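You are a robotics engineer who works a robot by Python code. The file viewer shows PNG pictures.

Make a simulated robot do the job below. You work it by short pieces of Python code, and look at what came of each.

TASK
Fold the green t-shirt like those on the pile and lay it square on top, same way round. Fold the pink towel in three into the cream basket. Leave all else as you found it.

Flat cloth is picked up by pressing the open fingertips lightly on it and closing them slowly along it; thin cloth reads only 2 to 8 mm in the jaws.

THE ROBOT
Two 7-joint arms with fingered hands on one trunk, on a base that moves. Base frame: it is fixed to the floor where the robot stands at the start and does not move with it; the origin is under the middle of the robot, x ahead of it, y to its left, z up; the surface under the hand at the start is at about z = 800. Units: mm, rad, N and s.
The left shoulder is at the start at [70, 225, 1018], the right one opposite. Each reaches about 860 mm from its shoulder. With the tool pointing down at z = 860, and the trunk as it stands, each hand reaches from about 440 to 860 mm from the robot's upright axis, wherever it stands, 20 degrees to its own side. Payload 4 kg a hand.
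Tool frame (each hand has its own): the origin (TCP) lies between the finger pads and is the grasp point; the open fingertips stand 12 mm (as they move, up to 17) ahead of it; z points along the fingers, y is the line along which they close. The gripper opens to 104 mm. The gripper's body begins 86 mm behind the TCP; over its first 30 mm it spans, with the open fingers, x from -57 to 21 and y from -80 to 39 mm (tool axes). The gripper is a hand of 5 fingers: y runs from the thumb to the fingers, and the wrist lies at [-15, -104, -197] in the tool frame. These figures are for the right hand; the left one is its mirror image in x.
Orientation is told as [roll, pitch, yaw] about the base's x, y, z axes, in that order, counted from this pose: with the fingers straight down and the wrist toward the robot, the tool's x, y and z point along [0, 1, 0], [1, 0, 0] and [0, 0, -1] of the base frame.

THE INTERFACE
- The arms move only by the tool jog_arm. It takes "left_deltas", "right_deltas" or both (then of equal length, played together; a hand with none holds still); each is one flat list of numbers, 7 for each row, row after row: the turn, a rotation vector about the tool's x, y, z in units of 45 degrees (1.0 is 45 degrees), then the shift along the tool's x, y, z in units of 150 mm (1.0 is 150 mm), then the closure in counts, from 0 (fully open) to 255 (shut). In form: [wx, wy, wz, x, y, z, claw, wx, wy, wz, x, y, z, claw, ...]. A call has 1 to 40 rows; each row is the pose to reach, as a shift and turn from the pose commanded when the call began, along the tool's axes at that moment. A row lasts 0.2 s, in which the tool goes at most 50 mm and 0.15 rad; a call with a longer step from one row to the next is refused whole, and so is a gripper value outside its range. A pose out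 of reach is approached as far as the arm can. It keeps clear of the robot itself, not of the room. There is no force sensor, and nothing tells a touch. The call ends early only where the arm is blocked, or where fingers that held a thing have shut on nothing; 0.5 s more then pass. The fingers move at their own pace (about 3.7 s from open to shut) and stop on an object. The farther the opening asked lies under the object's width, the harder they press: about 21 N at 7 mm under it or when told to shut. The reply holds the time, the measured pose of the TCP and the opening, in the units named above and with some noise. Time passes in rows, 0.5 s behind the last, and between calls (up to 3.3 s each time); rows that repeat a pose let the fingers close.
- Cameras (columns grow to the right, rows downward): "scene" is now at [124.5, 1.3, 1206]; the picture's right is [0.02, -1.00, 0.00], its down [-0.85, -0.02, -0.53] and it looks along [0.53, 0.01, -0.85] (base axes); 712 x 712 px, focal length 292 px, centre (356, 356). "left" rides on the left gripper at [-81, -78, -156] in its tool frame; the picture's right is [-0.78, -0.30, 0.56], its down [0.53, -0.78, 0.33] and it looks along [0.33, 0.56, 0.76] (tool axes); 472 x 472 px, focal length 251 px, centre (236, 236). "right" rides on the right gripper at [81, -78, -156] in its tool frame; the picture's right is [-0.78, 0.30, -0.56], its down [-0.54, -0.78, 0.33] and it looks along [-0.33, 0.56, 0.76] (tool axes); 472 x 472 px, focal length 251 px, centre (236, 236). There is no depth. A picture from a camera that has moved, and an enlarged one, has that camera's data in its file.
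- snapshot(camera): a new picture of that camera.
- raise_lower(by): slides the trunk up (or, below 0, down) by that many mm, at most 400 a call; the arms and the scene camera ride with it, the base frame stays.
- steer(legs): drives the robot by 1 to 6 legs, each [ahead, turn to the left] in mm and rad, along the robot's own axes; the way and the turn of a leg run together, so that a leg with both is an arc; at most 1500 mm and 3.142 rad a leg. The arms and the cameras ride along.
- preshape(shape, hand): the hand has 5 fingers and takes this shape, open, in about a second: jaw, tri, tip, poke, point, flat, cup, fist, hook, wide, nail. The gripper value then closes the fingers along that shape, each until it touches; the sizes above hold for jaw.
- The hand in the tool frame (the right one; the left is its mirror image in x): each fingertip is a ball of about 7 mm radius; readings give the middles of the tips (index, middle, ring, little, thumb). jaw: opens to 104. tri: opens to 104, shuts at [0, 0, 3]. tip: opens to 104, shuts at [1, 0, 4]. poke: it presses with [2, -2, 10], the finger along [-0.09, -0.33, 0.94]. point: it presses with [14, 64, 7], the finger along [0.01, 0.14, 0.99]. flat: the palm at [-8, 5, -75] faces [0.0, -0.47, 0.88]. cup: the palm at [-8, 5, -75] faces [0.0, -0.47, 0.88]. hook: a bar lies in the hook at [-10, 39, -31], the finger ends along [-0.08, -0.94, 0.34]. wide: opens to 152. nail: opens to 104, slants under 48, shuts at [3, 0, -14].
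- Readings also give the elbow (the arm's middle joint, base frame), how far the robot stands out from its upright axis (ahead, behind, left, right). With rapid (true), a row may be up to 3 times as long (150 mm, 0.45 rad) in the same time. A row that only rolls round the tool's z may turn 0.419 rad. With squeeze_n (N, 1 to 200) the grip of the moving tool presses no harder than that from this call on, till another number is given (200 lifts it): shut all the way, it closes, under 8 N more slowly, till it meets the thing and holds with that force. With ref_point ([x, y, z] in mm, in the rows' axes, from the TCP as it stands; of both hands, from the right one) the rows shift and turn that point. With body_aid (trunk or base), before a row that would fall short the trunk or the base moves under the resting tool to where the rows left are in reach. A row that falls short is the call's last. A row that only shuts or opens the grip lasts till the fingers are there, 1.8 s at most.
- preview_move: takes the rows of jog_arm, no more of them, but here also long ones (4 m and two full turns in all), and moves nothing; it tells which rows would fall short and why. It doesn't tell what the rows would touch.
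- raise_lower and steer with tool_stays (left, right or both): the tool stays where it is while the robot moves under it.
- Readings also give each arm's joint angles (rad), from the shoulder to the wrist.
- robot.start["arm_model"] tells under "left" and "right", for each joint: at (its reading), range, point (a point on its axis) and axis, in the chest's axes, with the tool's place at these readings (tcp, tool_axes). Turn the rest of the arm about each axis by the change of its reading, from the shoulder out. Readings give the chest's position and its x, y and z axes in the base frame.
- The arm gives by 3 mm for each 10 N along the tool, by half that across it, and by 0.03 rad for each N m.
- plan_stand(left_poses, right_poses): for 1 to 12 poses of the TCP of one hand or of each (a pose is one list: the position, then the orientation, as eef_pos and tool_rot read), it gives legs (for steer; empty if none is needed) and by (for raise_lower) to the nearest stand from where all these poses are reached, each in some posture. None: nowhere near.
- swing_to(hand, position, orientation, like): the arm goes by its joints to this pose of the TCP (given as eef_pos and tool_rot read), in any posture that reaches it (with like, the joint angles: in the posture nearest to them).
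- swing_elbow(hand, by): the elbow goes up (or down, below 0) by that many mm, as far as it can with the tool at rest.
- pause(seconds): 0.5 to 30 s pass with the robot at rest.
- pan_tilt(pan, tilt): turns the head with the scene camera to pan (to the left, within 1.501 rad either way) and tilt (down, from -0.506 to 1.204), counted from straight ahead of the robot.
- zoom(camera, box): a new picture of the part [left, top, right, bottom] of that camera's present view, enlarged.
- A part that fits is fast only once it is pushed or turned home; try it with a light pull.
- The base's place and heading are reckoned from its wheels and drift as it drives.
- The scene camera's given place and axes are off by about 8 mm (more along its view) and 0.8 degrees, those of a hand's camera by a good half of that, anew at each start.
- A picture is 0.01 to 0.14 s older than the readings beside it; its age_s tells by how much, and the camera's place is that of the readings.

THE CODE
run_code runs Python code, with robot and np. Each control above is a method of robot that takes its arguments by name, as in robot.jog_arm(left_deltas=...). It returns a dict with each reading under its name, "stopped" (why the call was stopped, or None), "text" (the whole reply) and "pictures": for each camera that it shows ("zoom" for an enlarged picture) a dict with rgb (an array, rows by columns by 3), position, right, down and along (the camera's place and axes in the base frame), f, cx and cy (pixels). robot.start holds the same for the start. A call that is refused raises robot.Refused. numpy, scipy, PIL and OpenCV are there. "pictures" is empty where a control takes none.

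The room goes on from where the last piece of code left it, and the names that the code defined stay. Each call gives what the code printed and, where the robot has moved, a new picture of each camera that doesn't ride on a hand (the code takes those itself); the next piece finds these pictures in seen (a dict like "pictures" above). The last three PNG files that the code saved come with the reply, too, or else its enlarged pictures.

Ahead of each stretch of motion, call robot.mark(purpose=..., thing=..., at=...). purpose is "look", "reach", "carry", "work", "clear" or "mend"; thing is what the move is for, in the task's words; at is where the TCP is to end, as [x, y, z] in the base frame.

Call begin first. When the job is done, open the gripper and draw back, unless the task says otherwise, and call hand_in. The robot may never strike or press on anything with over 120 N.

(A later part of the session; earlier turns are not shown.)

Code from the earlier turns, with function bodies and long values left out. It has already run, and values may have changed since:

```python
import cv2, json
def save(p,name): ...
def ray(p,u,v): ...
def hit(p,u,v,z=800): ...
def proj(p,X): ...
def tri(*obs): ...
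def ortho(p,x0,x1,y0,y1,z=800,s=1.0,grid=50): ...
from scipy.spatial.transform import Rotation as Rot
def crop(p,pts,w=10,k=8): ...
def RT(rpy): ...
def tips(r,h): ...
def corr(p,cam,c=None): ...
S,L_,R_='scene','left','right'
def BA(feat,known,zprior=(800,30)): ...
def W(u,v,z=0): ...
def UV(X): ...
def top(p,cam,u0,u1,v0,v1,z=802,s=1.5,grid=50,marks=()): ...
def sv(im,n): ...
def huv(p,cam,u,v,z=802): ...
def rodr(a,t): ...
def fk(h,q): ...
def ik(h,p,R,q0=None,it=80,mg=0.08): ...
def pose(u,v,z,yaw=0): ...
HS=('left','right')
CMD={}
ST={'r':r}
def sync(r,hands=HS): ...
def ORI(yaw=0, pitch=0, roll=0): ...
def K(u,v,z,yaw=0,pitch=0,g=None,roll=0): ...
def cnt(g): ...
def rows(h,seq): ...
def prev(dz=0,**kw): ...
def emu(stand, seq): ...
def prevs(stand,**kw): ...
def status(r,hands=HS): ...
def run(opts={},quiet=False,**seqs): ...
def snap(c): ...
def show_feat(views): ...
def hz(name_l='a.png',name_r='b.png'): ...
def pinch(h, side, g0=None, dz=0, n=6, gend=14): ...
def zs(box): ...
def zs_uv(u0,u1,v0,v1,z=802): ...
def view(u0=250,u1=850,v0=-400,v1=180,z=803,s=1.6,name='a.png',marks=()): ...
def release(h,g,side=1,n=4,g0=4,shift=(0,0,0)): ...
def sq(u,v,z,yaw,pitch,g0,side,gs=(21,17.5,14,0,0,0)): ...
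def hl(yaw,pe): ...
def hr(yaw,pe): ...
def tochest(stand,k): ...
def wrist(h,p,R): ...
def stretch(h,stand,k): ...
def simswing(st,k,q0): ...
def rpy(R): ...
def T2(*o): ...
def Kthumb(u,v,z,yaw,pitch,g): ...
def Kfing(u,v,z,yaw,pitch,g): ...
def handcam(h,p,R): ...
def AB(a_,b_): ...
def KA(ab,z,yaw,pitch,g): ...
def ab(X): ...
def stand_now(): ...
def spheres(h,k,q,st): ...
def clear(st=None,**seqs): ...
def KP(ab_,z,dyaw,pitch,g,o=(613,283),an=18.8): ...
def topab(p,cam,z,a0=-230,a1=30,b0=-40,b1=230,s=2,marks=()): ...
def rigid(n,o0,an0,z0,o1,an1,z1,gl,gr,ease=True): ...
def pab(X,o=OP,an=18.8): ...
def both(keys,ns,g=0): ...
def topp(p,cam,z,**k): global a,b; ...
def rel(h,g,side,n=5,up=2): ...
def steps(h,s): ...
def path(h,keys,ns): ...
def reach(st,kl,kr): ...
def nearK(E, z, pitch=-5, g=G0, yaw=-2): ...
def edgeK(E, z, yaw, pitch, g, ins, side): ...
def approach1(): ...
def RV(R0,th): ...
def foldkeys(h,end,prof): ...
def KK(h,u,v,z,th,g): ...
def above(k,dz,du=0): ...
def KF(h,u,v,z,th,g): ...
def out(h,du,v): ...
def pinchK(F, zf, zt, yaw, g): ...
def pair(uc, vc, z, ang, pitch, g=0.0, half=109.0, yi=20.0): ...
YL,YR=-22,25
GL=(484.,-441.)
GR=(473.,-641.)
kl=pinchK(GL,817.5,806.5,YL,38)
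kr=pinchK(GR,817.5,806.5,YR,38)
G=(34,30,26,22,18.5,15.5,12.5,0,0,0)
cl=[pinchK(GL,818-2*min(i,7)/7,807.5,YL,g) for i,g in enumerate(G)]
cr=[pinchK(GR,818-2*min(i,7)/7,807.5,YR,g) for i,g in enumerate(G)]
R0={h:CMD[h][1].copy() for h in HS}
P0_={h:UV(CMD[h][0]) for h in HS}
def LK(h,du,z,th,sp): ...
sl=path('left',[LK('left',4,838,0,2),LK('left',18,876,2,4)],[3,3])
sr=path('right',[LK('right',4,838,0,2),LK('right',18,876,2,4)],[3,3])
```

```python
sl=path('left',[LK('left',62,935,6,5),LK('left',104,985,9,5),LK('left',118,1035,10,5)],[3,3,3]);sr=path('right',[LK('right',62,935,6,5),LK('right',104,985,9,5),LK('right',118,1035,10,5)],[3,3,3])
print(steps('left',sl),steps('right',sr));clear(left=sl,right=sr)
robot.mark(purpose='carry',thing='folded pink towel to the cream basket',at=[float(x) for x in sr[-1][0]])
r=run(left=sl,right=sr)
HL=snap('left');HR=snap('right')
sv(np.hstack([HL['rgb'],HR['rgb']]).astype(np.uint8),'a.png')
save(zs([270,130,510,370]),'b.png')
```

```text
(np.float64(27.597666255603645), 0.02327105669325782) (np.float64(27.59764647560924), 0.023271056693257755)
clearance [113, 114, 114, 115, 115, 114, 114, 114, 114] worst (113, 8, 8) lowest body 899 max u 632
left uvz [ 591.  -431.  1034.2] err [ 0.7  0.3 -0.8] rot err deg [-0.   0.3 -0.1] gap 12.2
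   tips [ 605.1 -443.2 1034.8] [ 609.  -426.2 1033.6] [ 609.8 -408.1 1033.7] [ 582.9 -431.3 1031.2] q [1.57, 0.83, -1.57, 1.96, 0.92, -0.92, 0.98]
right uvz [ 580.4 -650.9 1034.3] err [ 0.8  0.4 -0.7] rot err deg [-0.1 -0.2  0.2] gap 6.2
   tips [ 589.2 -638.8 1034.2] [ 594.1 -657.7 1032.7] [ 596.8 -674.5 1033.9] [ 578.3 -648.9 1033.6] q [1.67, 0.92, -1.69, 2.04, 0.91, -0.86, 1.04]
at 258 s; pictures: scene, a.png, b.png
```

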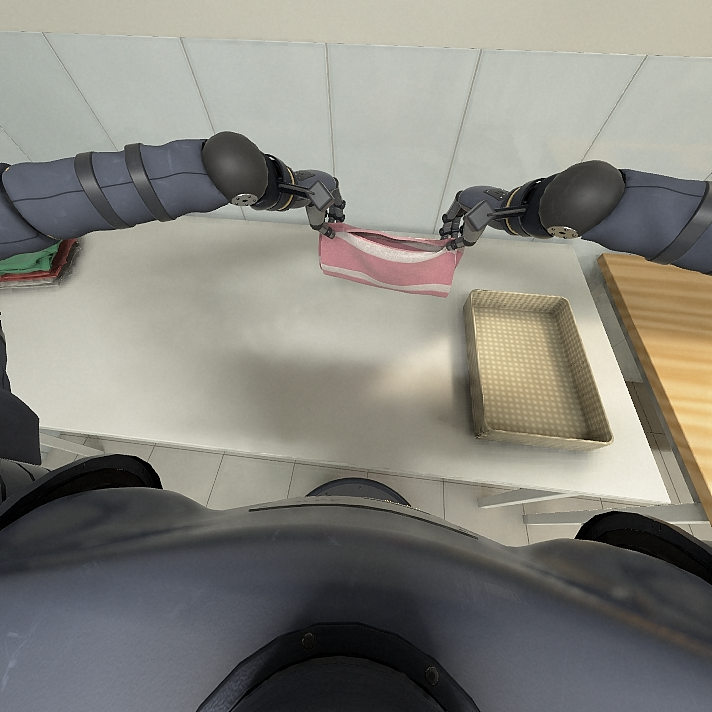

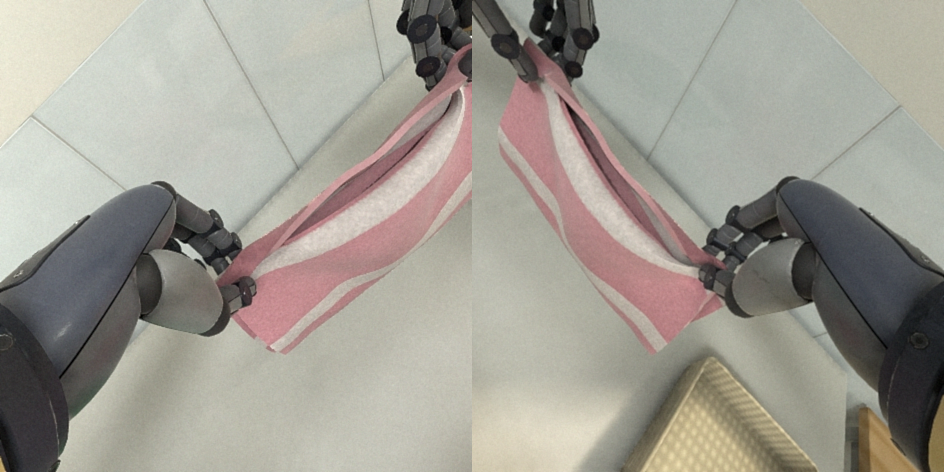

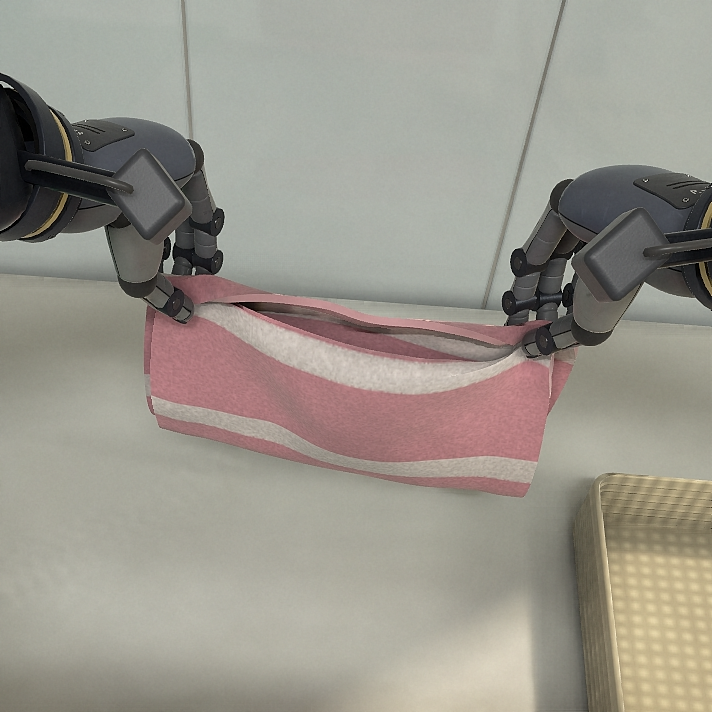

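```python
PZ=zs([270,130,510,370])
print('bottom right',T2((PZ,S,526,495),(HR,R_,181,352)))
print('bottom left',T2((PZ,S,161,428),(HL,L_,283,353)))
print('stripe right',T2((PZ,S,535,472),(HR,R_,188,346)))
mid=(CMD['left'][0]+CMD['right'][0])/2;d=UV(CMD['left'][0]-CMD['right'][0]);a0=np.degrees(np.arctan2(-d[0],d[1]));print(UV(mid),d,a0)
Rz0=Rot.from_euler('z',np.radians(-a0)).as_matrix()
HOLD={h:(Rz0@(CMD[h][0]-mid),Rz0@CMD[h][1]) for h in HS}
def pair(uc,vc,z,ang,th=0.,g=0.,ex=0.):
    Rz=Rot.from_euler('z',np.radians(ang)).as_matrix()
    return {h:[W(uc,vc,z)+Rz@(HOLD[h][0]+W(0,ex if h=='left' else -ex,0)),Rz@RV(HOLD[h][1],th),g] for h in HS}
def both(keys,ns): return {h:path(h,[k[h] for k in keys],ns) for h in HS}
s0=stand_now()
for turn in (-50,):
    st=(s0[0]-17.5,s0[1]+8,s0[2]+turn,s0[3])
    Rz=Rot.from_euler('z',np.radians(turn)).as_matrix()
    keep={h:list(CMD[h]) for h in HS}
    for h in HS: CMD[h]=[Rz@(CMD[h][0]-W(s0[0],s0[1],0))+W(st[0],st[1],0),Rz@CMD[h][1],0.]
    print('after turn',[UV(CMD[h][0]) for h in HS])
    B=both([pair(484,-935,1020,-89),pair(484,-942,950,-89,-2),pair(484,-895,920,-89,-8),pair(484,-838,868,-89,-5),pair(484,-818,826,-89,2)],[7,3,3,3,3])
    print(steps('left',B['left']),steps('right',B['right']));clear(st,**B)
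    for h in HS: CMD[h]=keep[h]
    print(prevs(st,**B))
```

```text
bottom right (array([ 565.6, -675. ,  915.3]), [0.1, 0.1])
bottom left (array([ 582.4, -405.6,  928.5]), [2.6, 2.6])
stripe right (array([ 559.2, -672.2,  945.4]), [0.8, 0.8])
[ 584.9 -541.3 1035. ] [ 10.7 220.    0. ] -2.7934439025667417
after turn [array([ 453. , -907.7, 1035. ]), array([  277.5, -1041. ,  1035. ])]
(np.float64(29.795471013613202), 0.0902748021011773) (np.float64(29.79565953057376), 0.09027480210117715)
clearance [110, 106, 104, 105, 109, 113, 114, 114, 114, 114, 114, 114, 114, 114, 114, 114, 114, 114, 114] worst (104, 8, 8) lowest body 837 max u 714
every row is in reach
at 259 s; pictures: scene, 645_zoom.png
```

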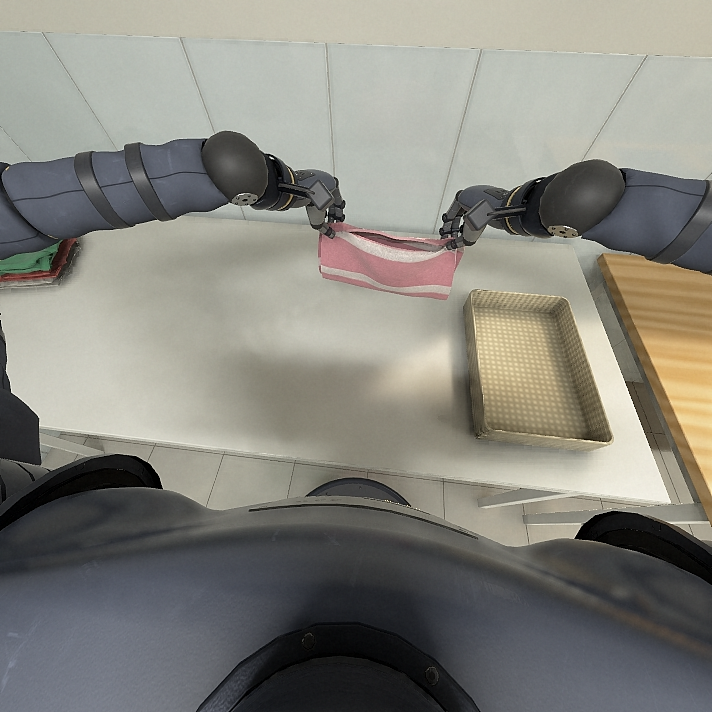

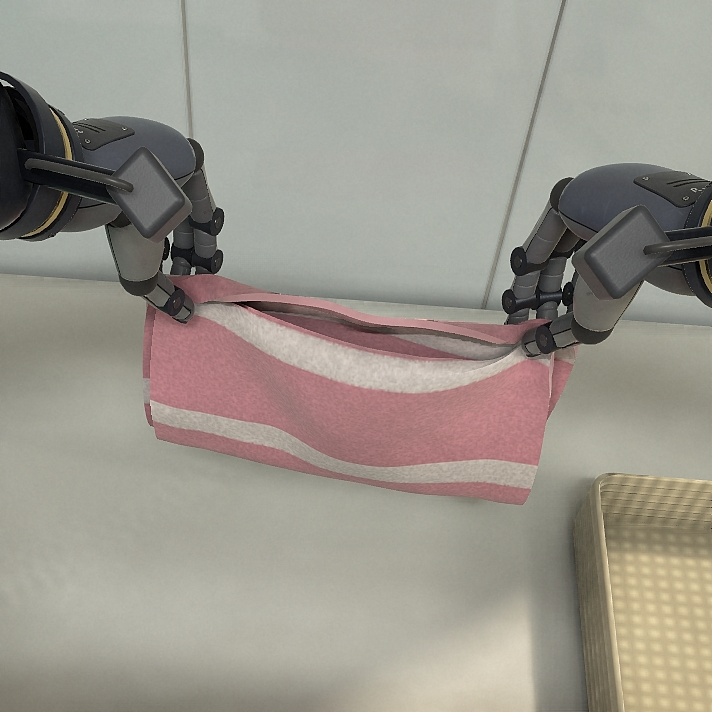

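```python
robot.mark(purpose='carry',thing='folded pink towel to the cream basket',at=[float(x) for x in W(484,-935,1030)])
keep={h:list(CMD[h]) for h in HS}
r=robot.steer(legs=[[-18.,float(np.radians(-48))]]);sync(r);print(r['stopped'],stand_now());status(r)
B=both([pair(484,-935,1030,-89)],[8])
print(steps('left',B['left']),steps('right',B['right']))
r=run(**B)
sv(np.hstack([snap('left')['rgb'],snap('right')['rgb']]).astype(np.uint8),'a.png')
PZ=view(280,700,-1020,-720,z=852,s=2,name='c.png');save(PZ,'b.png')
```

```text
None (np.float64(-6.051003165640083), np.float64(-539.7254536898268), np.float64(-45.57707287459349), 1199.6)
left uvz [ 474.6 -885.6 1034.1] err [0. 0. 0.] rot err deg [0. 0. 0.] gap 8.5
   tips [ 476.  -904.  1033.9] [ 488.1 -892.7 1031.8] [ 503.3 -881.5 1034.5] [ 465.4 -883.  1032.3] q [1.57, 0.83, -1.56, 1.97, 0.92, -0.92, 0.98]
right uvz [  305.8 -1027.7  1034.2] err [0. 0. 0.] rot err deg [0. 0. 0.] gap 5.8
   tips [  321.  -1026.5  1034.2] [  310.8 -1040.8  1032.3] [  299.3 -1055.7  1033.8] [  304.3 -1024.2  1033.5] q [1.66, 0.92, -1.69, 2.05, 0.91, -0.87, 1.05]
(np.float64(20.805588559750284), 0.08479499200276254) (np.float64(18.365443596411613), 0.08425905274095416)
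left uvz [ 594.4 -933.2 1031.2] err [ 0.3 -0.1  1.2] rot err deg [ 0.1 -0.1  0.1] gap 7.8
   tips [ 583.8 -947.7 1030.3] [ 601.  -946.5 1030. ] [ 619.4 -947.9 1031.7] [ 585.6 -926.5 1030.1] q [1.46, 0.57, -1.33, 0.95, 2.07, -1.05, -0.85]
right uvz [ 374.1 -936.7 1030.9] err [0.2 0.2 0.9] rot err deg [-0.   0.   0.2] gap 5.8
   tips [ 385.7 -945.8 1030.6] [ 369.9 -950.1 1028.9] [ 351.7 -954.6 1030.4] [ 374.2 -934.7 1030.2] q [1.63, 0.3, -1.65, 1.92, 0.74, -1.73, 1.89]
at 264 s; pictures: scene, a.png, c.png, b.png
```

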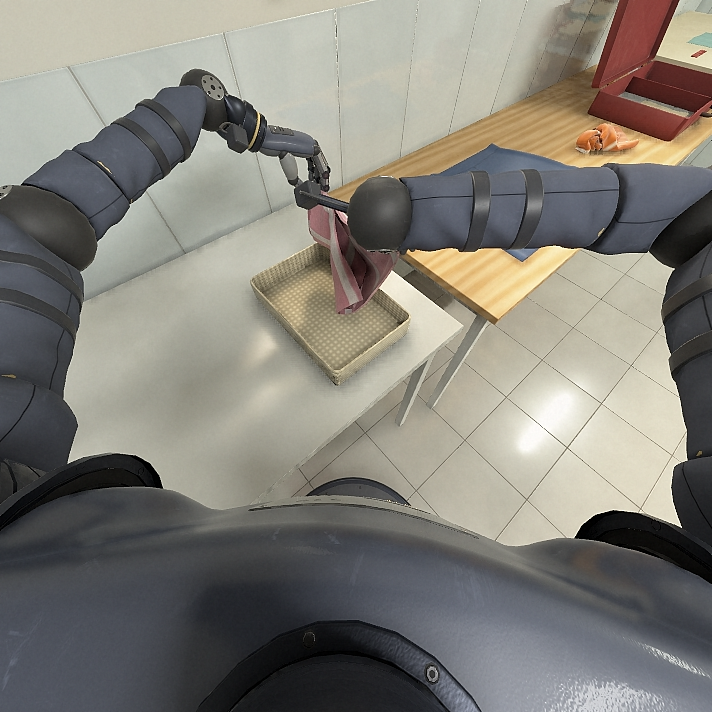

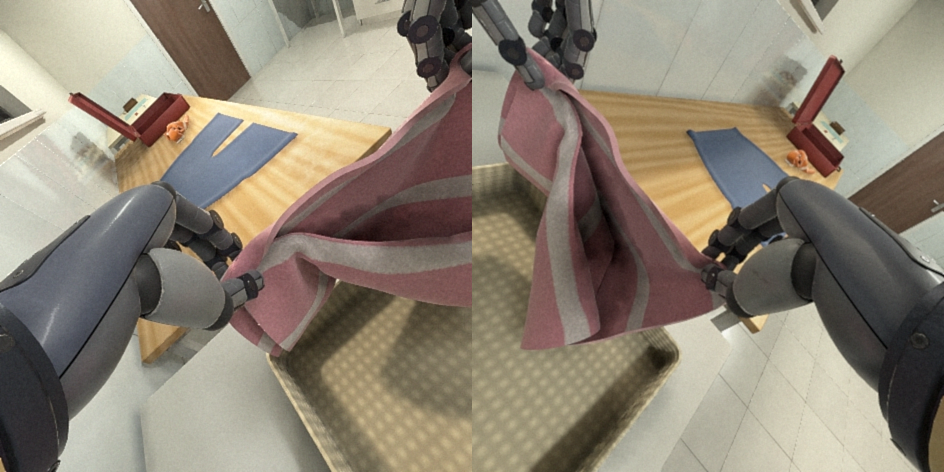

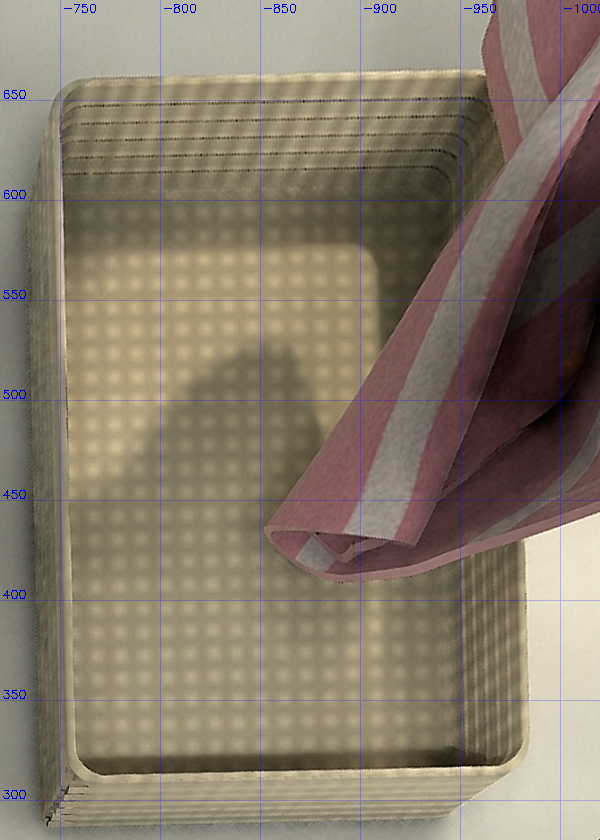

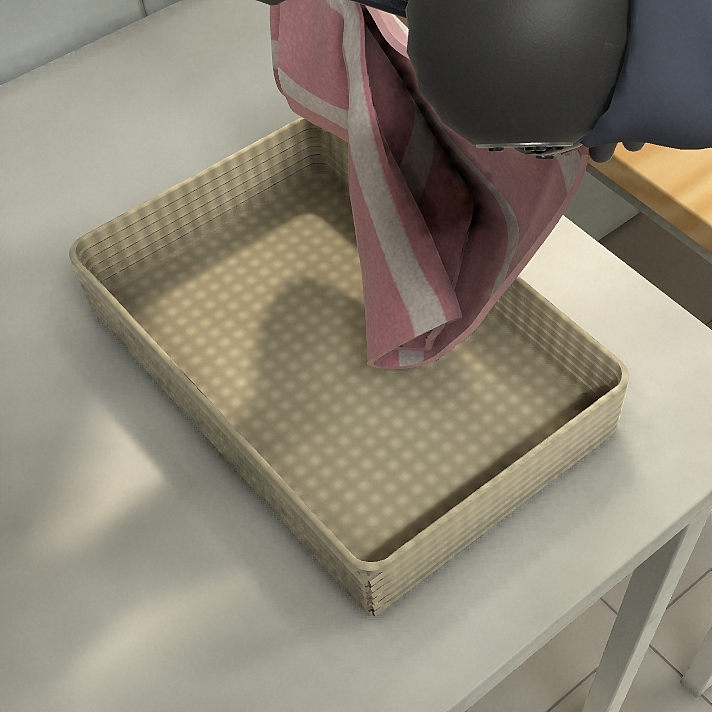

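```python
PZ=zs([270,170,430,330])
HL=snap('left');HR=snap('right')
ZR=robot.zoom(camera='right',box=[0,50,320,370])['pictures']['zoom']
ZL=robot.zoom(camera='left',box=[172,70,472,370])['pictures']['zoom']
def grid(p,n):
    im=np.asarray(p['rgb']).astype(np.float32)
    im=(255*(im/255)**.7).astype(np.uint8).copy()
    if im.shape[0]<700: im=cv2.resize(im,None,fx=2,fy=2,interpolation=cv2.INTER_CUBIC);k=2
    else: k=1
    for x in range(0,im.shape[1]//k,50):
        cv2.line(im,(x*k,0),(x*k,8),(0,0,255),1);cv2.putText(im,str(x),(x*k+2,18),0,.4,(0,0,255),1)
        cv2.line(im,(0,x*k),(8,x*k),(0,0,255),1);cv2.putText(im,str(x),(10,x*k+4),0,.4,(0,0,255),1)
    sv(im,n)
grid(PZ,'a.png');grid(ZR,'b.png');grid(ZL,'c.png')
r=robot.snapshot(camera='scene');print(r['text'][:300])
```

```text
taken
at 266 s; pictures: a.png, b.png, c.png
```

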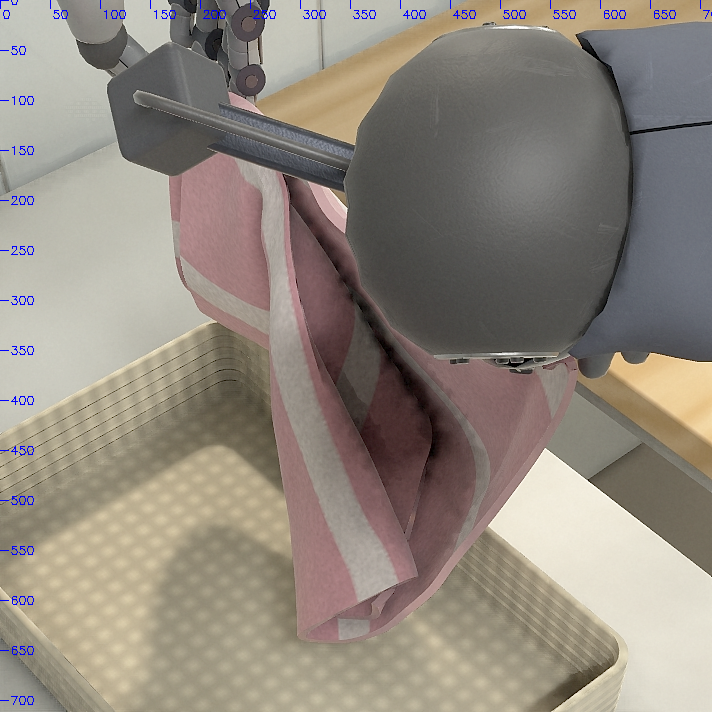

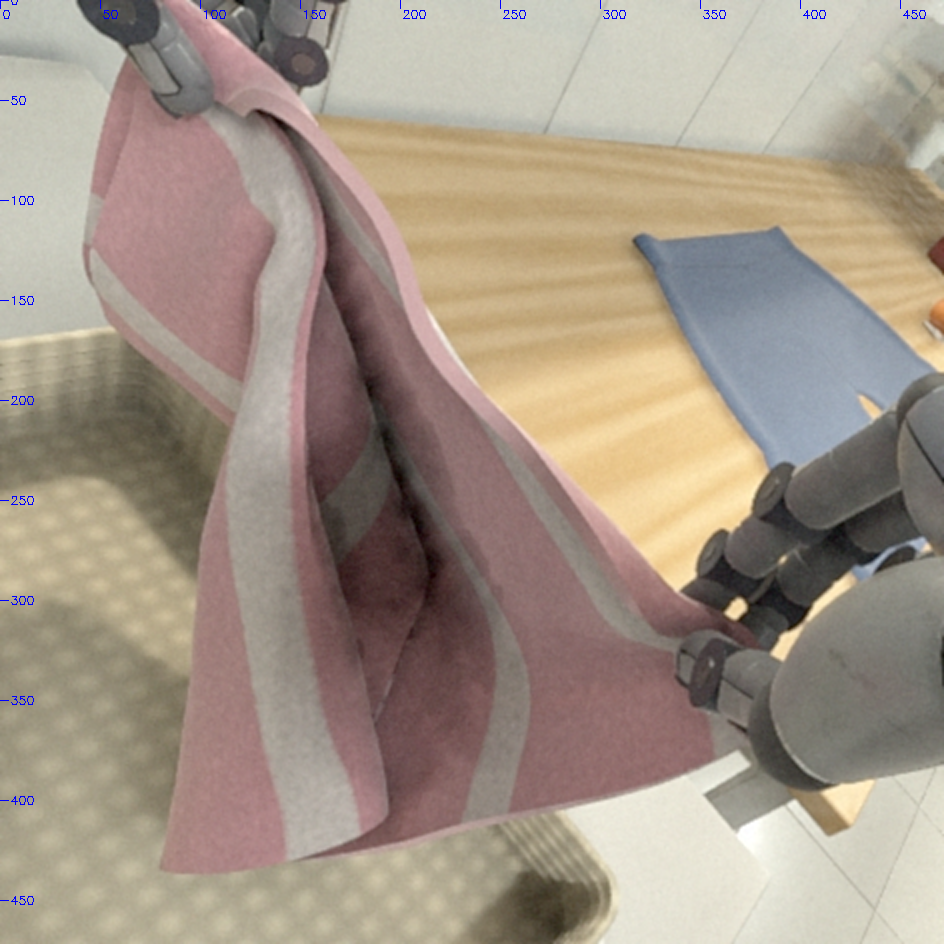

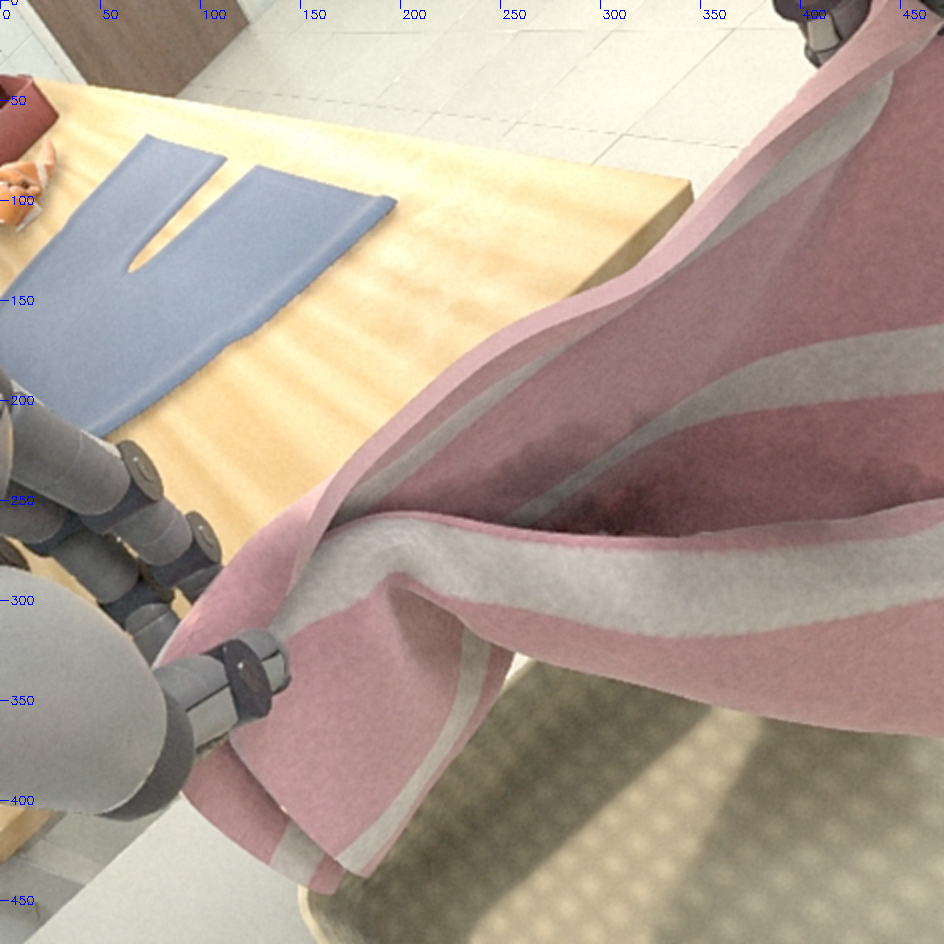

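```python
for n,a,b in [('low corner',(300,638),(81,433)),('stripe2 end',(375,592),(161,423)),('fold corner',(415,577),(193,408)),('stripe4 end',(466,537),(243,408)),('inner apex',(430,425),(215,287)),('stripe1',(357,405),(175,258)),('left B',(200,310),(53,157)),('stripe2 mid',(290,350),(132,235))]:
    print(n,T2((PZ,S,*a),(ZR,R_,*b)))
for z in (860,880,900): print(z,'stripe3 end',huv(PZ,S,353,635,z))
print(ST['r']['left_finger_gap'],ST['r']['right_finger_gap']);print([k for k in r.keys()])
```

```text
low corner (array([ 438.9, -859.7,  843. ]), [0.9, 0.9])
stripe2 end (array([ 407.7, -886.4,  888.9]), [1.5, 1.5])
fold corner (array([ 402.8, -908. ,  888.7]), [1.3, 1.3])
stripe4 end (array([ 379.9, -917.3,  929.2]), [0.1, 0.1])
inner apex (array([ 472.7, -977. ,  898.1]), [1.4, 1.4])
stripe1 (array([ 510.3, -960.6,  898. ]), [4.8, 4.8])
left B (array([ 653.5, -950.6,  873. ]), [0.0, 0.0])
stripe2 mid (array([ 505.7, -913.3,  958.6]), [1.3, 1.3])
860 stripe3 end [ 412.2 -873.6  860. ]
880 stripe3 end [ 399.5 -863.9  880. ]
900 stripe3 end [ 386.7 -854.1  900. ]
7.8 5.8
['stopped', 'text', 'taken', 'pictures']
at 266 s; pictures: none, as the robot has not moved
```

```python
s0=stand_now();print(s0,ST['r']['trunk travel left (down, up)'])
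for cz in (1300,1400):
    st=(s0[0],s0[1],s0[2],cz)
    ks=[pair(484,-935,1030+cz-1200,-89),pair(484,-800,1310,-89),pair(484,-700,1275,-89,5),pair(484,-740,1200,-89,5),pair(484,-790,1100,-89,5),pair(484,-930,960,-89,0),pair(484,-860,900,-89,-10),pair(484,-815,826,-89,-5)]
    print(cz,[[int(stretch(h,st,k[h])) for h in HS] for k in ks])
    print(prevs(st,left=[k['left'] for k in ks],right=[k['right'] for k in ks]))
for cz in (1200,1300):
  st=(s0[0],s0[1],s0[2],cz)
  for yr in (-75,-62):
    kl=[K(600,-690,860,-100,-5,26),K(600,-683,810,-100,-5,26),K(600,-790,950,-100,10,0),K(600,-920,835,-100,12,0)]
    kr=[K(368,-690,860,yr,-5,26),K(368,-683,810,yr,-5,26),K(368,-790,950,yr,10,0),K(368,-920,835,yr,12,0)]
    print(cz,yr,[int(stretch('left',st,k)) for k in kl],prevs(st,left=kl,right=kr))
```

```text
(np.float64(-6.051003165640083), np.float64(-539.7254536898268), np.float64(-45.462481315567324), 1200.8) [-695.0, 245.0]
1300 [[589, 402], [545, 437], [507, 448], [503, 417], [519, 401], [612, 438], [592, 474], [608, 513]]
every row is in reach
1400 [[589, 402], [521, 408], [486, 426], [498, 412], [533, 420], [647, 487], [642, 535], [666, 581]]
left hand would fall short: row 6, 8 (row 6: the arm is stretched; short by 5.0 mm and 0.0 rad; the last pose is in reach with the trunk moved by -150.0 mm)
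1200 -75 [479, 496, 516, 621] right hand would fall short: row 1, 2 (row 1: the arm would meet the robot's body; short by 11.0 mm and 0.017 rad; another posture of the arm reaches the last pose)
1200 -62 [479, 496, 516, 621] every row is in reach
1300 -75 [520, 544, 533, 653] left hand would fall short: row 4 (row 4: the arm is stretched; short by 11.0 mm and 0.0 rad; the last pose is in reach with the trunk moved by -50.0 mm) | right hand would fall short: row 1, 2 (row 1: the arm would meet the robot's body; short by 33.0 mm and 0.017 rad; another posture of the arm reaches the last pose)
1300 -62 [520, 544, 533, 653] left hand would fall short: row 4 (row 4: the arm is stretched; short by 11.0 mm and 0.0 rad; the last pose is in reach with the trunk moved by -50.0 mm) | right hand would fall short: row 2 (row 2: the arm would meet the robot's body; short by 34.0 mm and 0.0 rad; another posture of the arm reaches the last pose)
at 266 s; pictures: scene
```

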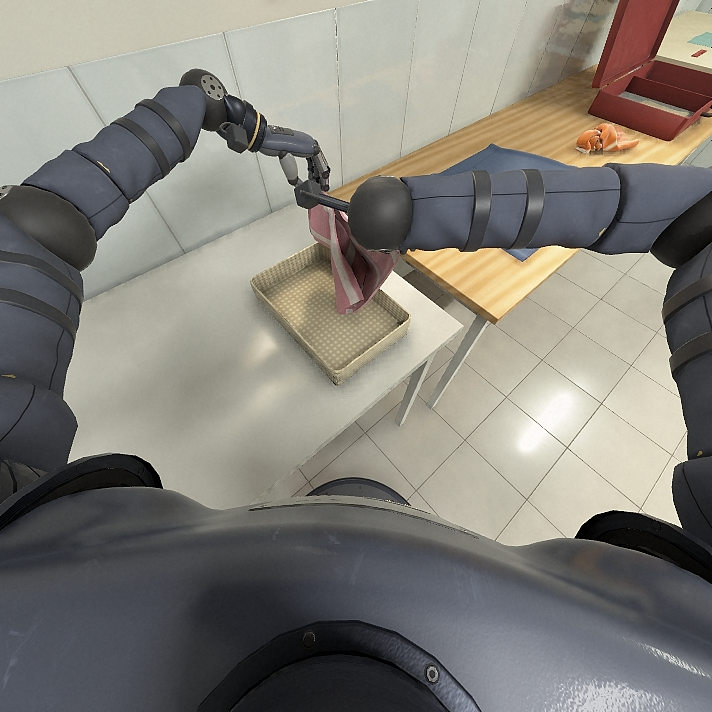

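```python
B=both([pair(484,-900,1150,-89),pair(484,-820,1310,-89,0,ex=3)],[4,6])
print(steps('left',B['left']),steps('right',B['right']));clear(**B);t=prev(**B);print(t[:300])
if 'fall short' not in t:
    robot.mark(purpose='mend',thing='pink towel, let it hang out straight',at=[float(x) for x in B['right'][-1][0]])
    r=run(**B)
    sv(np.hstack([snap('left')['rgb'],snap('right')['rgb']]).astype(np.uint8),'a.png')
```

```text
(np.float64(36.2437656861626), 2.850749888655202e-17) (np.float64(36.235662472746135), 1.3634733699275179e-16)
clearance [114, 114, 114, 114, 115, 116, 117, 119, 120, 120] worst (114, 8, 8) lowest body 1062 max u 717
every row is in reach
left fingertips at the last pose, as now bent (base frame): [[799.0, -628.0, 1309.0], [816.0, -623.0, 1309.0], [833.0, -618.0, 1310.0], [849.0, -619.0, 1321.0], [796.0, -607.0, 1308.0]]
right fingertips at the last pose, as now bent (base frame): [[604.0, -686.0, 1310.0], [589.
left uvz [ 595.7 -816.9 1311. ] err [-1.5  1.1  1. ] rot err deg [0.  0.1 0.1] gap 7.8
   tips [ 585.  -831.5 1310.2] [ 602.3 -830.2 1309.8] [ 620.5 -831.6 1310.6] [ 586.9 -810.2 1309.9] q [1.95, 0.68, -1.27, 0.91, 2.13, -1.52, -0.62]
right uvz [ 369.9 -821.  1311.2] err [-1.   1.   1.2] rot err deg [-0.   0.   0.1] gap 5.8
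   tips [ 381.4 -830.1 1310.9] [ 365.7 -834.4 1309.2] [ 346.5 -837.6 1309.8] [ 370.  -819.  1310.5] q [2.42, 0.06, -1.57, 1.58, 1.53, -1.74, 1.75]
at 268 s; pictures: scene, a.png
```

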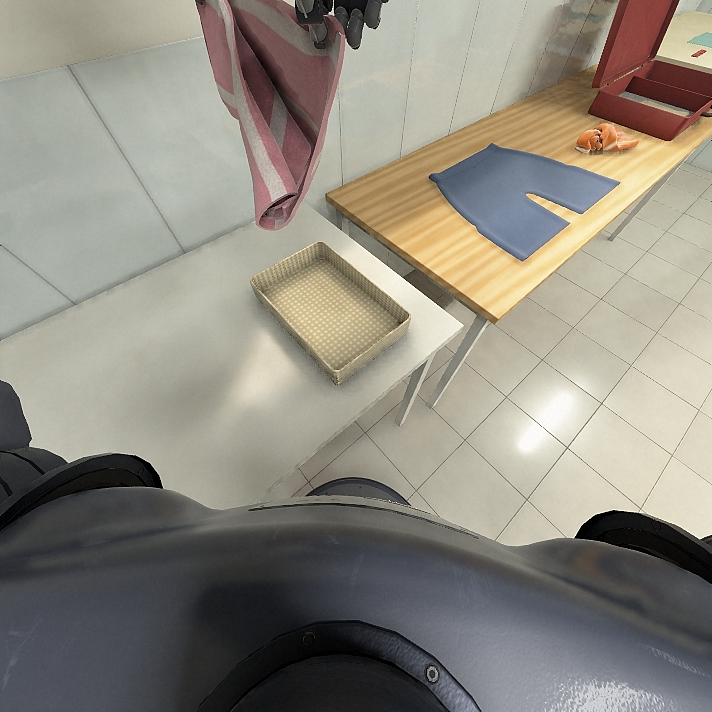

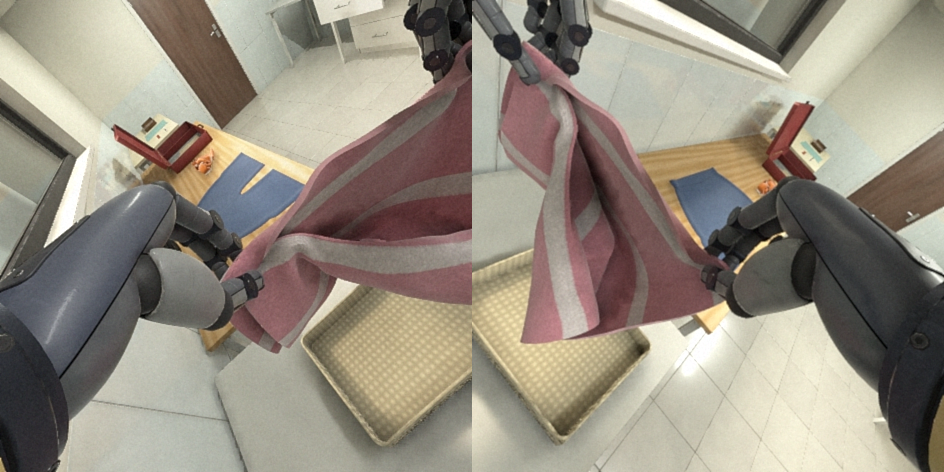

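```python
print('left B at z=1030 pose',T2((ZL,L_,182,437),(ZR,R_,53,157)),T2((ZL,L_,182,437),(PZ,S,200,310)))
print('stripe3 left end',T2((ZL,L_,174,432),(ZR,R_,46,133)),T2((ZL,L_,174,432),(PZ,S,184,272)))
P=zs_uv(280,700,-1020,-720,830)
sv(np.hstack([top(P,S,280,700,-1020,-720,z=852,s=1.6),top(P,S,280,700,-1020,-720,z=804,s=1.6)]),'a.png')
```

```text
left B at z=1030 pose (array([ 619.3, -930.7,  909. ]), [0.9, 0.9]) (array([ 620.8, -932.3,  902.3]), [0.6, 0.6])
stripe3 left end (array([ 615.8, -923.2,  936.2]), [1.0, 1.0]) (array([ 616.4, -923. ,  933.5]), [0.3, 0.3])
at 270 s; pictures: a.png
```

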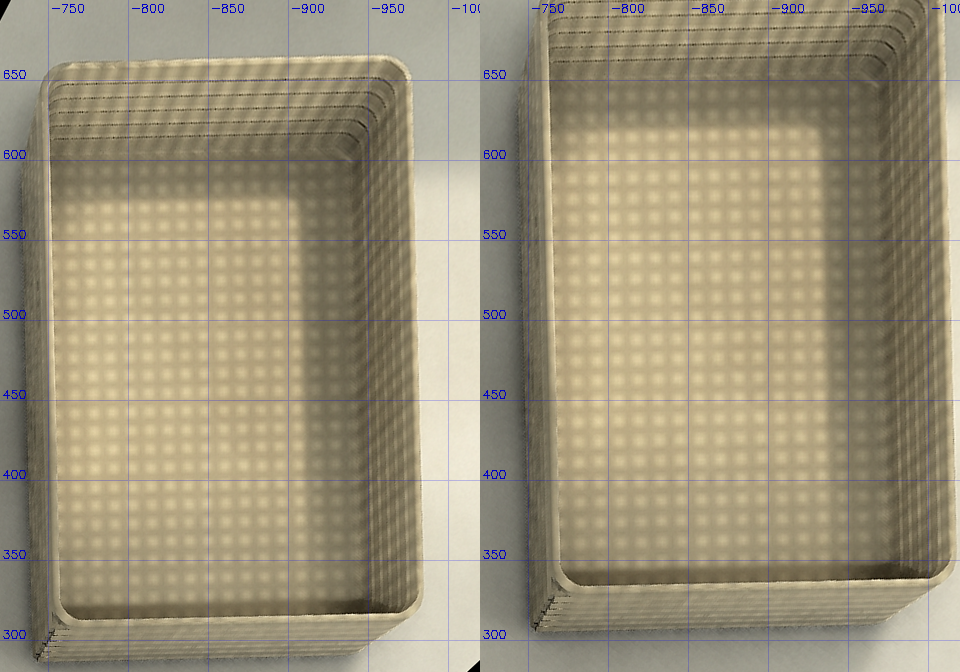

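```python
def upR(k,dz,du):
    k['right'][0]=k['right'][0]+W(du,0,dz);return k
B=both([pair(482,-915,1110,-89),pair(482,-945,948,-89),upR(pair(482,-905,915,-89,-5),8,0),upR(pair(482,-852,868,-89,-6),25,2),upR(pair(482,-828,826,-89,0),45,5)],[6,5,3,3,3])
print(steps('left',B['left']),steps('right',B['right']));clear(**B)
robot.mark(purpose='mend',thing='pink towel, rest its left end in the basket',at=[float(x) for x in B['left'][-1][0]])
r=run(**B)
sv(np.hstack([snap('left')['rgb'],snap('right')['rgb']]).astype(np.uint8),'a.png')
save(zs([230,200,430,400]),'b.png')
```

```text
(np.float64(43.06091778874086), 0.034906585039886674) (np.float64(43.038205136056675), 0.03490658503988666)
clearance [120, 119, 117, 116, 115, 114, 114, 114, 114, 114, 114, 115, 115, 115, 115, 114, 114, 114, 115, 115] worst (114, 8, 8) lowest body 836 max u 716
left uvz [ 591.3 -825.9  826.8] err [-0.8  0.2  0.8] rot err deg [-0.2 -0.1  0.2] gap 6.2
   tips [ 582.7 -839.7  825.5] [ 598.3 -838.   825.7] [ 616.2 -840.5  826.5] [ 583.1 -817.8  824.8] q [1.01, 0.78, -1.26, 1.12, 2.14, -0.84, -1.19]
right uvz [ 375.7 -829.8  871.6] err [-1.2  0.2  0.6] rot err deg [-0.  -0.1  0.1] gap 5.8
   tips [ 387.3 -838.8  871.4] [ 371.5 -843.1  869.6] [ 352.3 -846.3  870.1] [ 375.8 -827.8  870.9] q [1.39, -0.01, -1.94, 1.8, 0.55, -1.76, 2.24]
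at 275 s; pictures: scene, a.png, b.png
```

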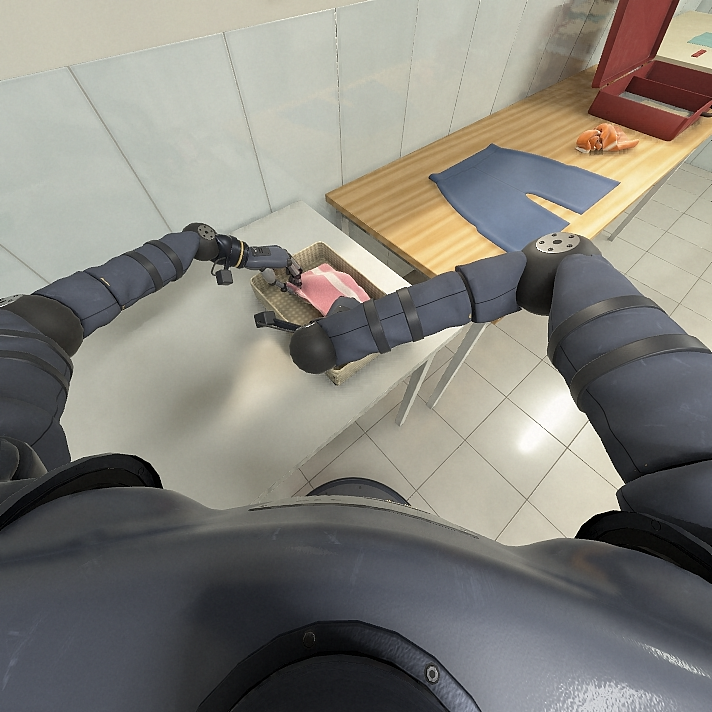

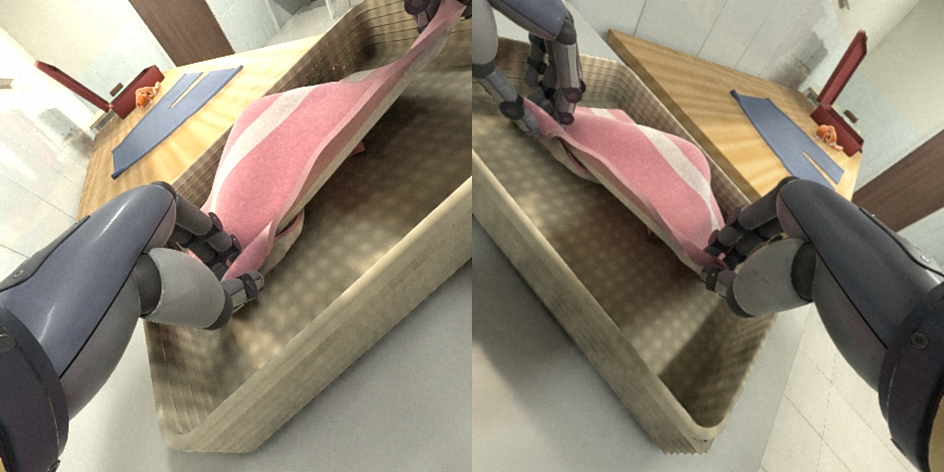

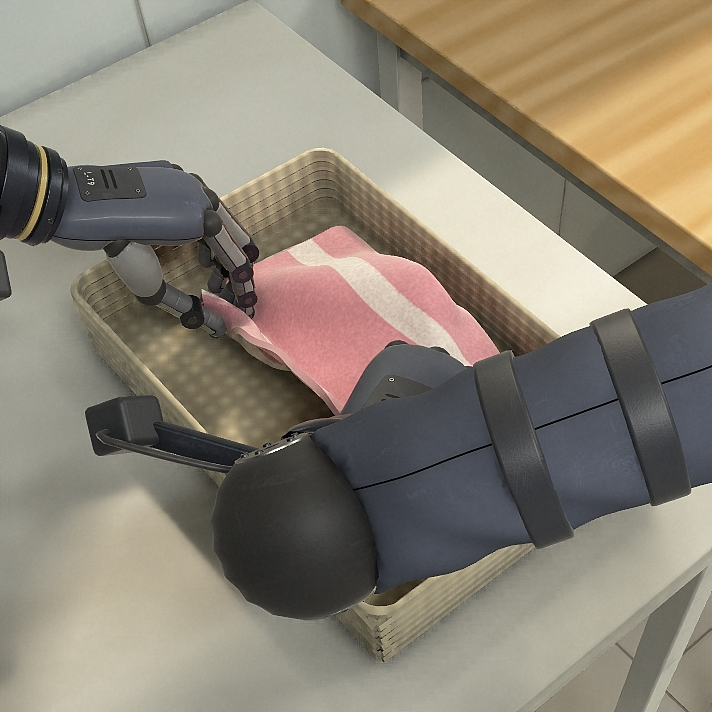

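```python
a=robot.zoom(camera='left',box=[200,180,340,320])['pictures']['zoom'];b=robot.zoom(camera='right',box=[20,70,140,190])['pictures']['zoom']
def br(p): return (255*(np.asarray(p['rgb'])/255.)**.7).astype(np.uint8)
sv(np.hstack([br(a),br(b)]),'a.png')
sv(br(zs([265,260,335,330])),'b.png')
```

```text
at 275 s; pictures: a.png, b.png
```

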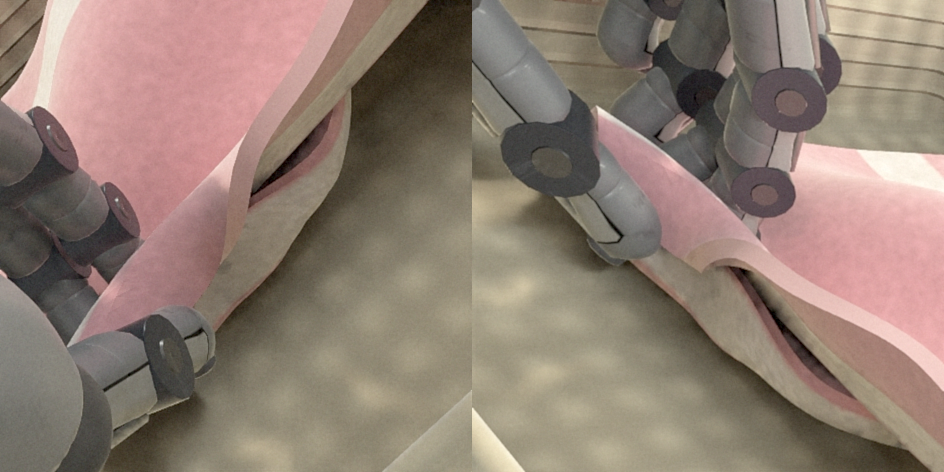

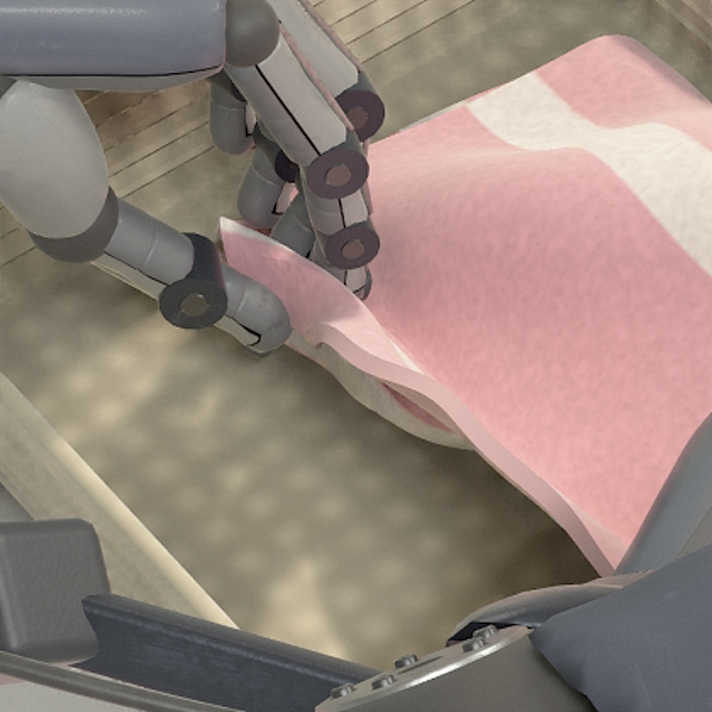

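```python
B=both([upR(pair(483,-836,860,-89,0),28,3),pair(484,-856,915,-89,0,ex=2)],[3,3])
robot.mark(purpose='mend',thing='pink towel, lift it by its top edge',at=[float(x) for x in B['left'][-1][0]])
r=run(**B)
sv(np.hstack([snap('left')['rgb'],snap('right')['rgb']]).astype(np.uint8),'a.png')
save(zs([230,200,430,400]),'b.png')
```

```text
left uvz [ 594.8 -854.3  915.9] err [-1.3 -0.2  0.9] rot err deg [-0.1 -0.1  0.2] gap 6.0
   tips [ 586.2 -868.1  914.6] [ 601.8 -866.4  914.8] [ 619.7 -868.9  915.6] [ 586.6 -846.2  913.9] q [1.2, 0.78, -1.3, 1.18, 2.09, -0.91, -0.99]
right uvz [ 371.  -857.8  915.8] err [-0.9  0.2  0.8] rot err deg [-0.  -0.2  0.2] gap 5.8
   tips [ 382.5 -866.8  915.6] [ 366.8 -871.1  913.8] [ 348.6 -875.2  915.1] [ 371.1 -855.8  915.1] q [1.47, 0.09, -1.86, 1.89, 0.59, -1.77, 2.17]
at 277 s; pictures: scene, a.png, b.png
```

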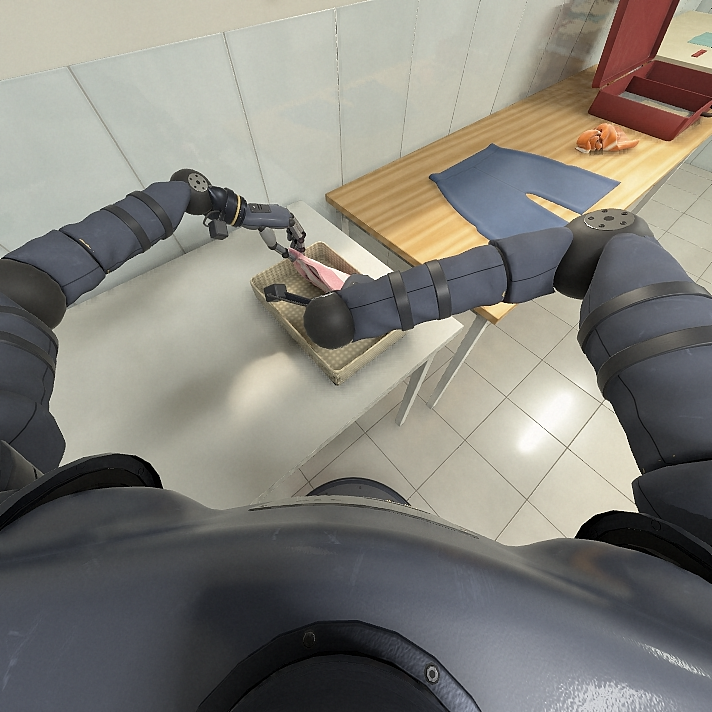

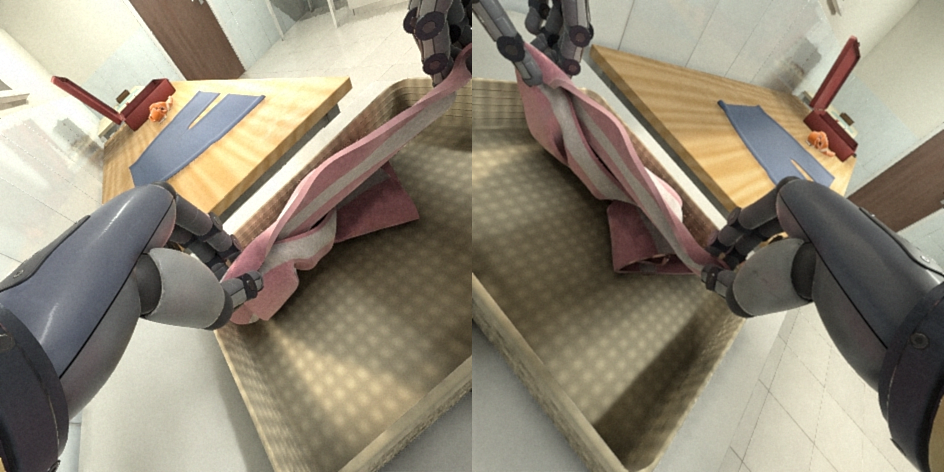

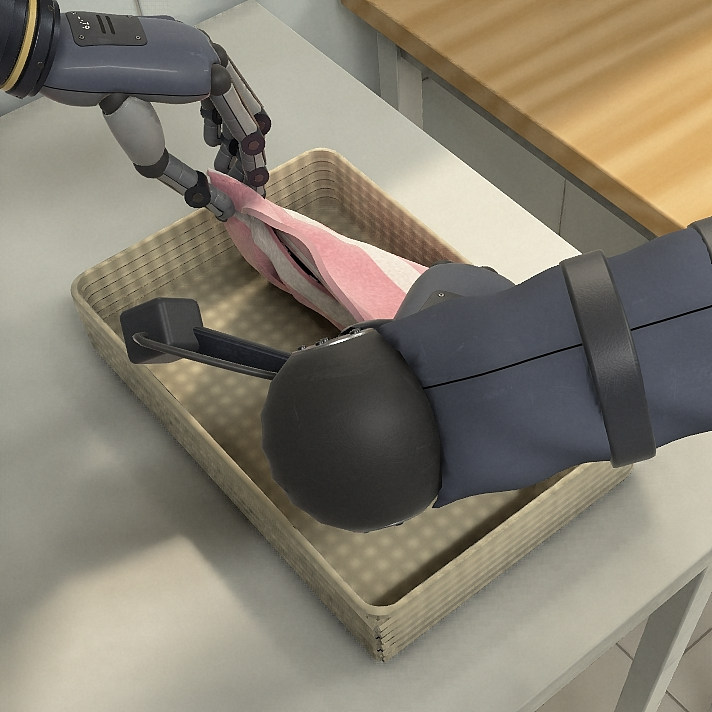

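```python
kE=upR(pair(482,-830,825,-89,0),50,6)
B=both([upR(pair(483,-838,858,-89,0),30,3),kE],[3,3])
robot.mark(purpose='mend',thing='pink towel, take only the top layer in the left hand',at=[float(x) for x in B['left'][-1][0]])
p,R,_=kE['left'];Ft=p+R@np.array([0,10,4])
def tipK(F,R,g): return [F-R@np.array([0,max(g,6)/2+7,4]),R,g]
Rx=lambda R,d: R@Rot.from_euler('x',np.radians(d)).as_matrix()
print('pitch check',UV(R[:,2]),UV(Rx(R,5)[:,2]))
sg=1 if Rx(R,5)[2,1]<R[2,1] else -1   # the turn that raises the thumb side
ex=[tipK(Ft,R,15.)]*3+[tipK(Ft+[0,0,3.5],Rx(R,sg*5),15.),tipK(Ft+[0,0,6],Rx(R,sg*10),15.)]
r=run(left=B['left']+ex,right=B['right']+[B['right'][-1]]*5)
a=robot.zoom(camera='left',box=[200,180,340,320])['pictures']['zoom'];b=robot.zoom(camera='right',box=[10,60,150,200])['pictures']['zoom']
sv(np.hstack([br(a),br(b)]),'a.png')
sv(br(zs([265,260,335,330])),'b.png')
```

```text
pitch check [-0.1 -0.2 -1. ] [-0.1 -0.1 -1. ]
left uvz [ 592.7 -823.9  833. ] err [-0.8  0.4  0.5] rot err deg [-0.2  0.  -0.2] gap 17.5
   tips [ 581.8 -835.8  831.4] [ 598.  -841.4  830.4] [ 616.1 -843.3  831.5] [ 597.1 -813.1  829.8] q [1.15, 0.75, -1.4, 1.12, 1.99, -0.89, -1.0]
right uvz [ 376.2 -831.3  875.4] err [-1.7  0.7  0.4] rot err deg [-0.  -0.1  0.1] gap 5.8
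   tips [ 387.8 -840.3  875.2] [ 372.  -844.6  873.4] [ 353.8 -848.7  874.7] [ 376.3 -829.3  874.7] q [1.4, -0.0, -1.93, 1.8, 0.55, -1.76, 2.23]
at 280 s; pictures: scene, a.png, b.png
```

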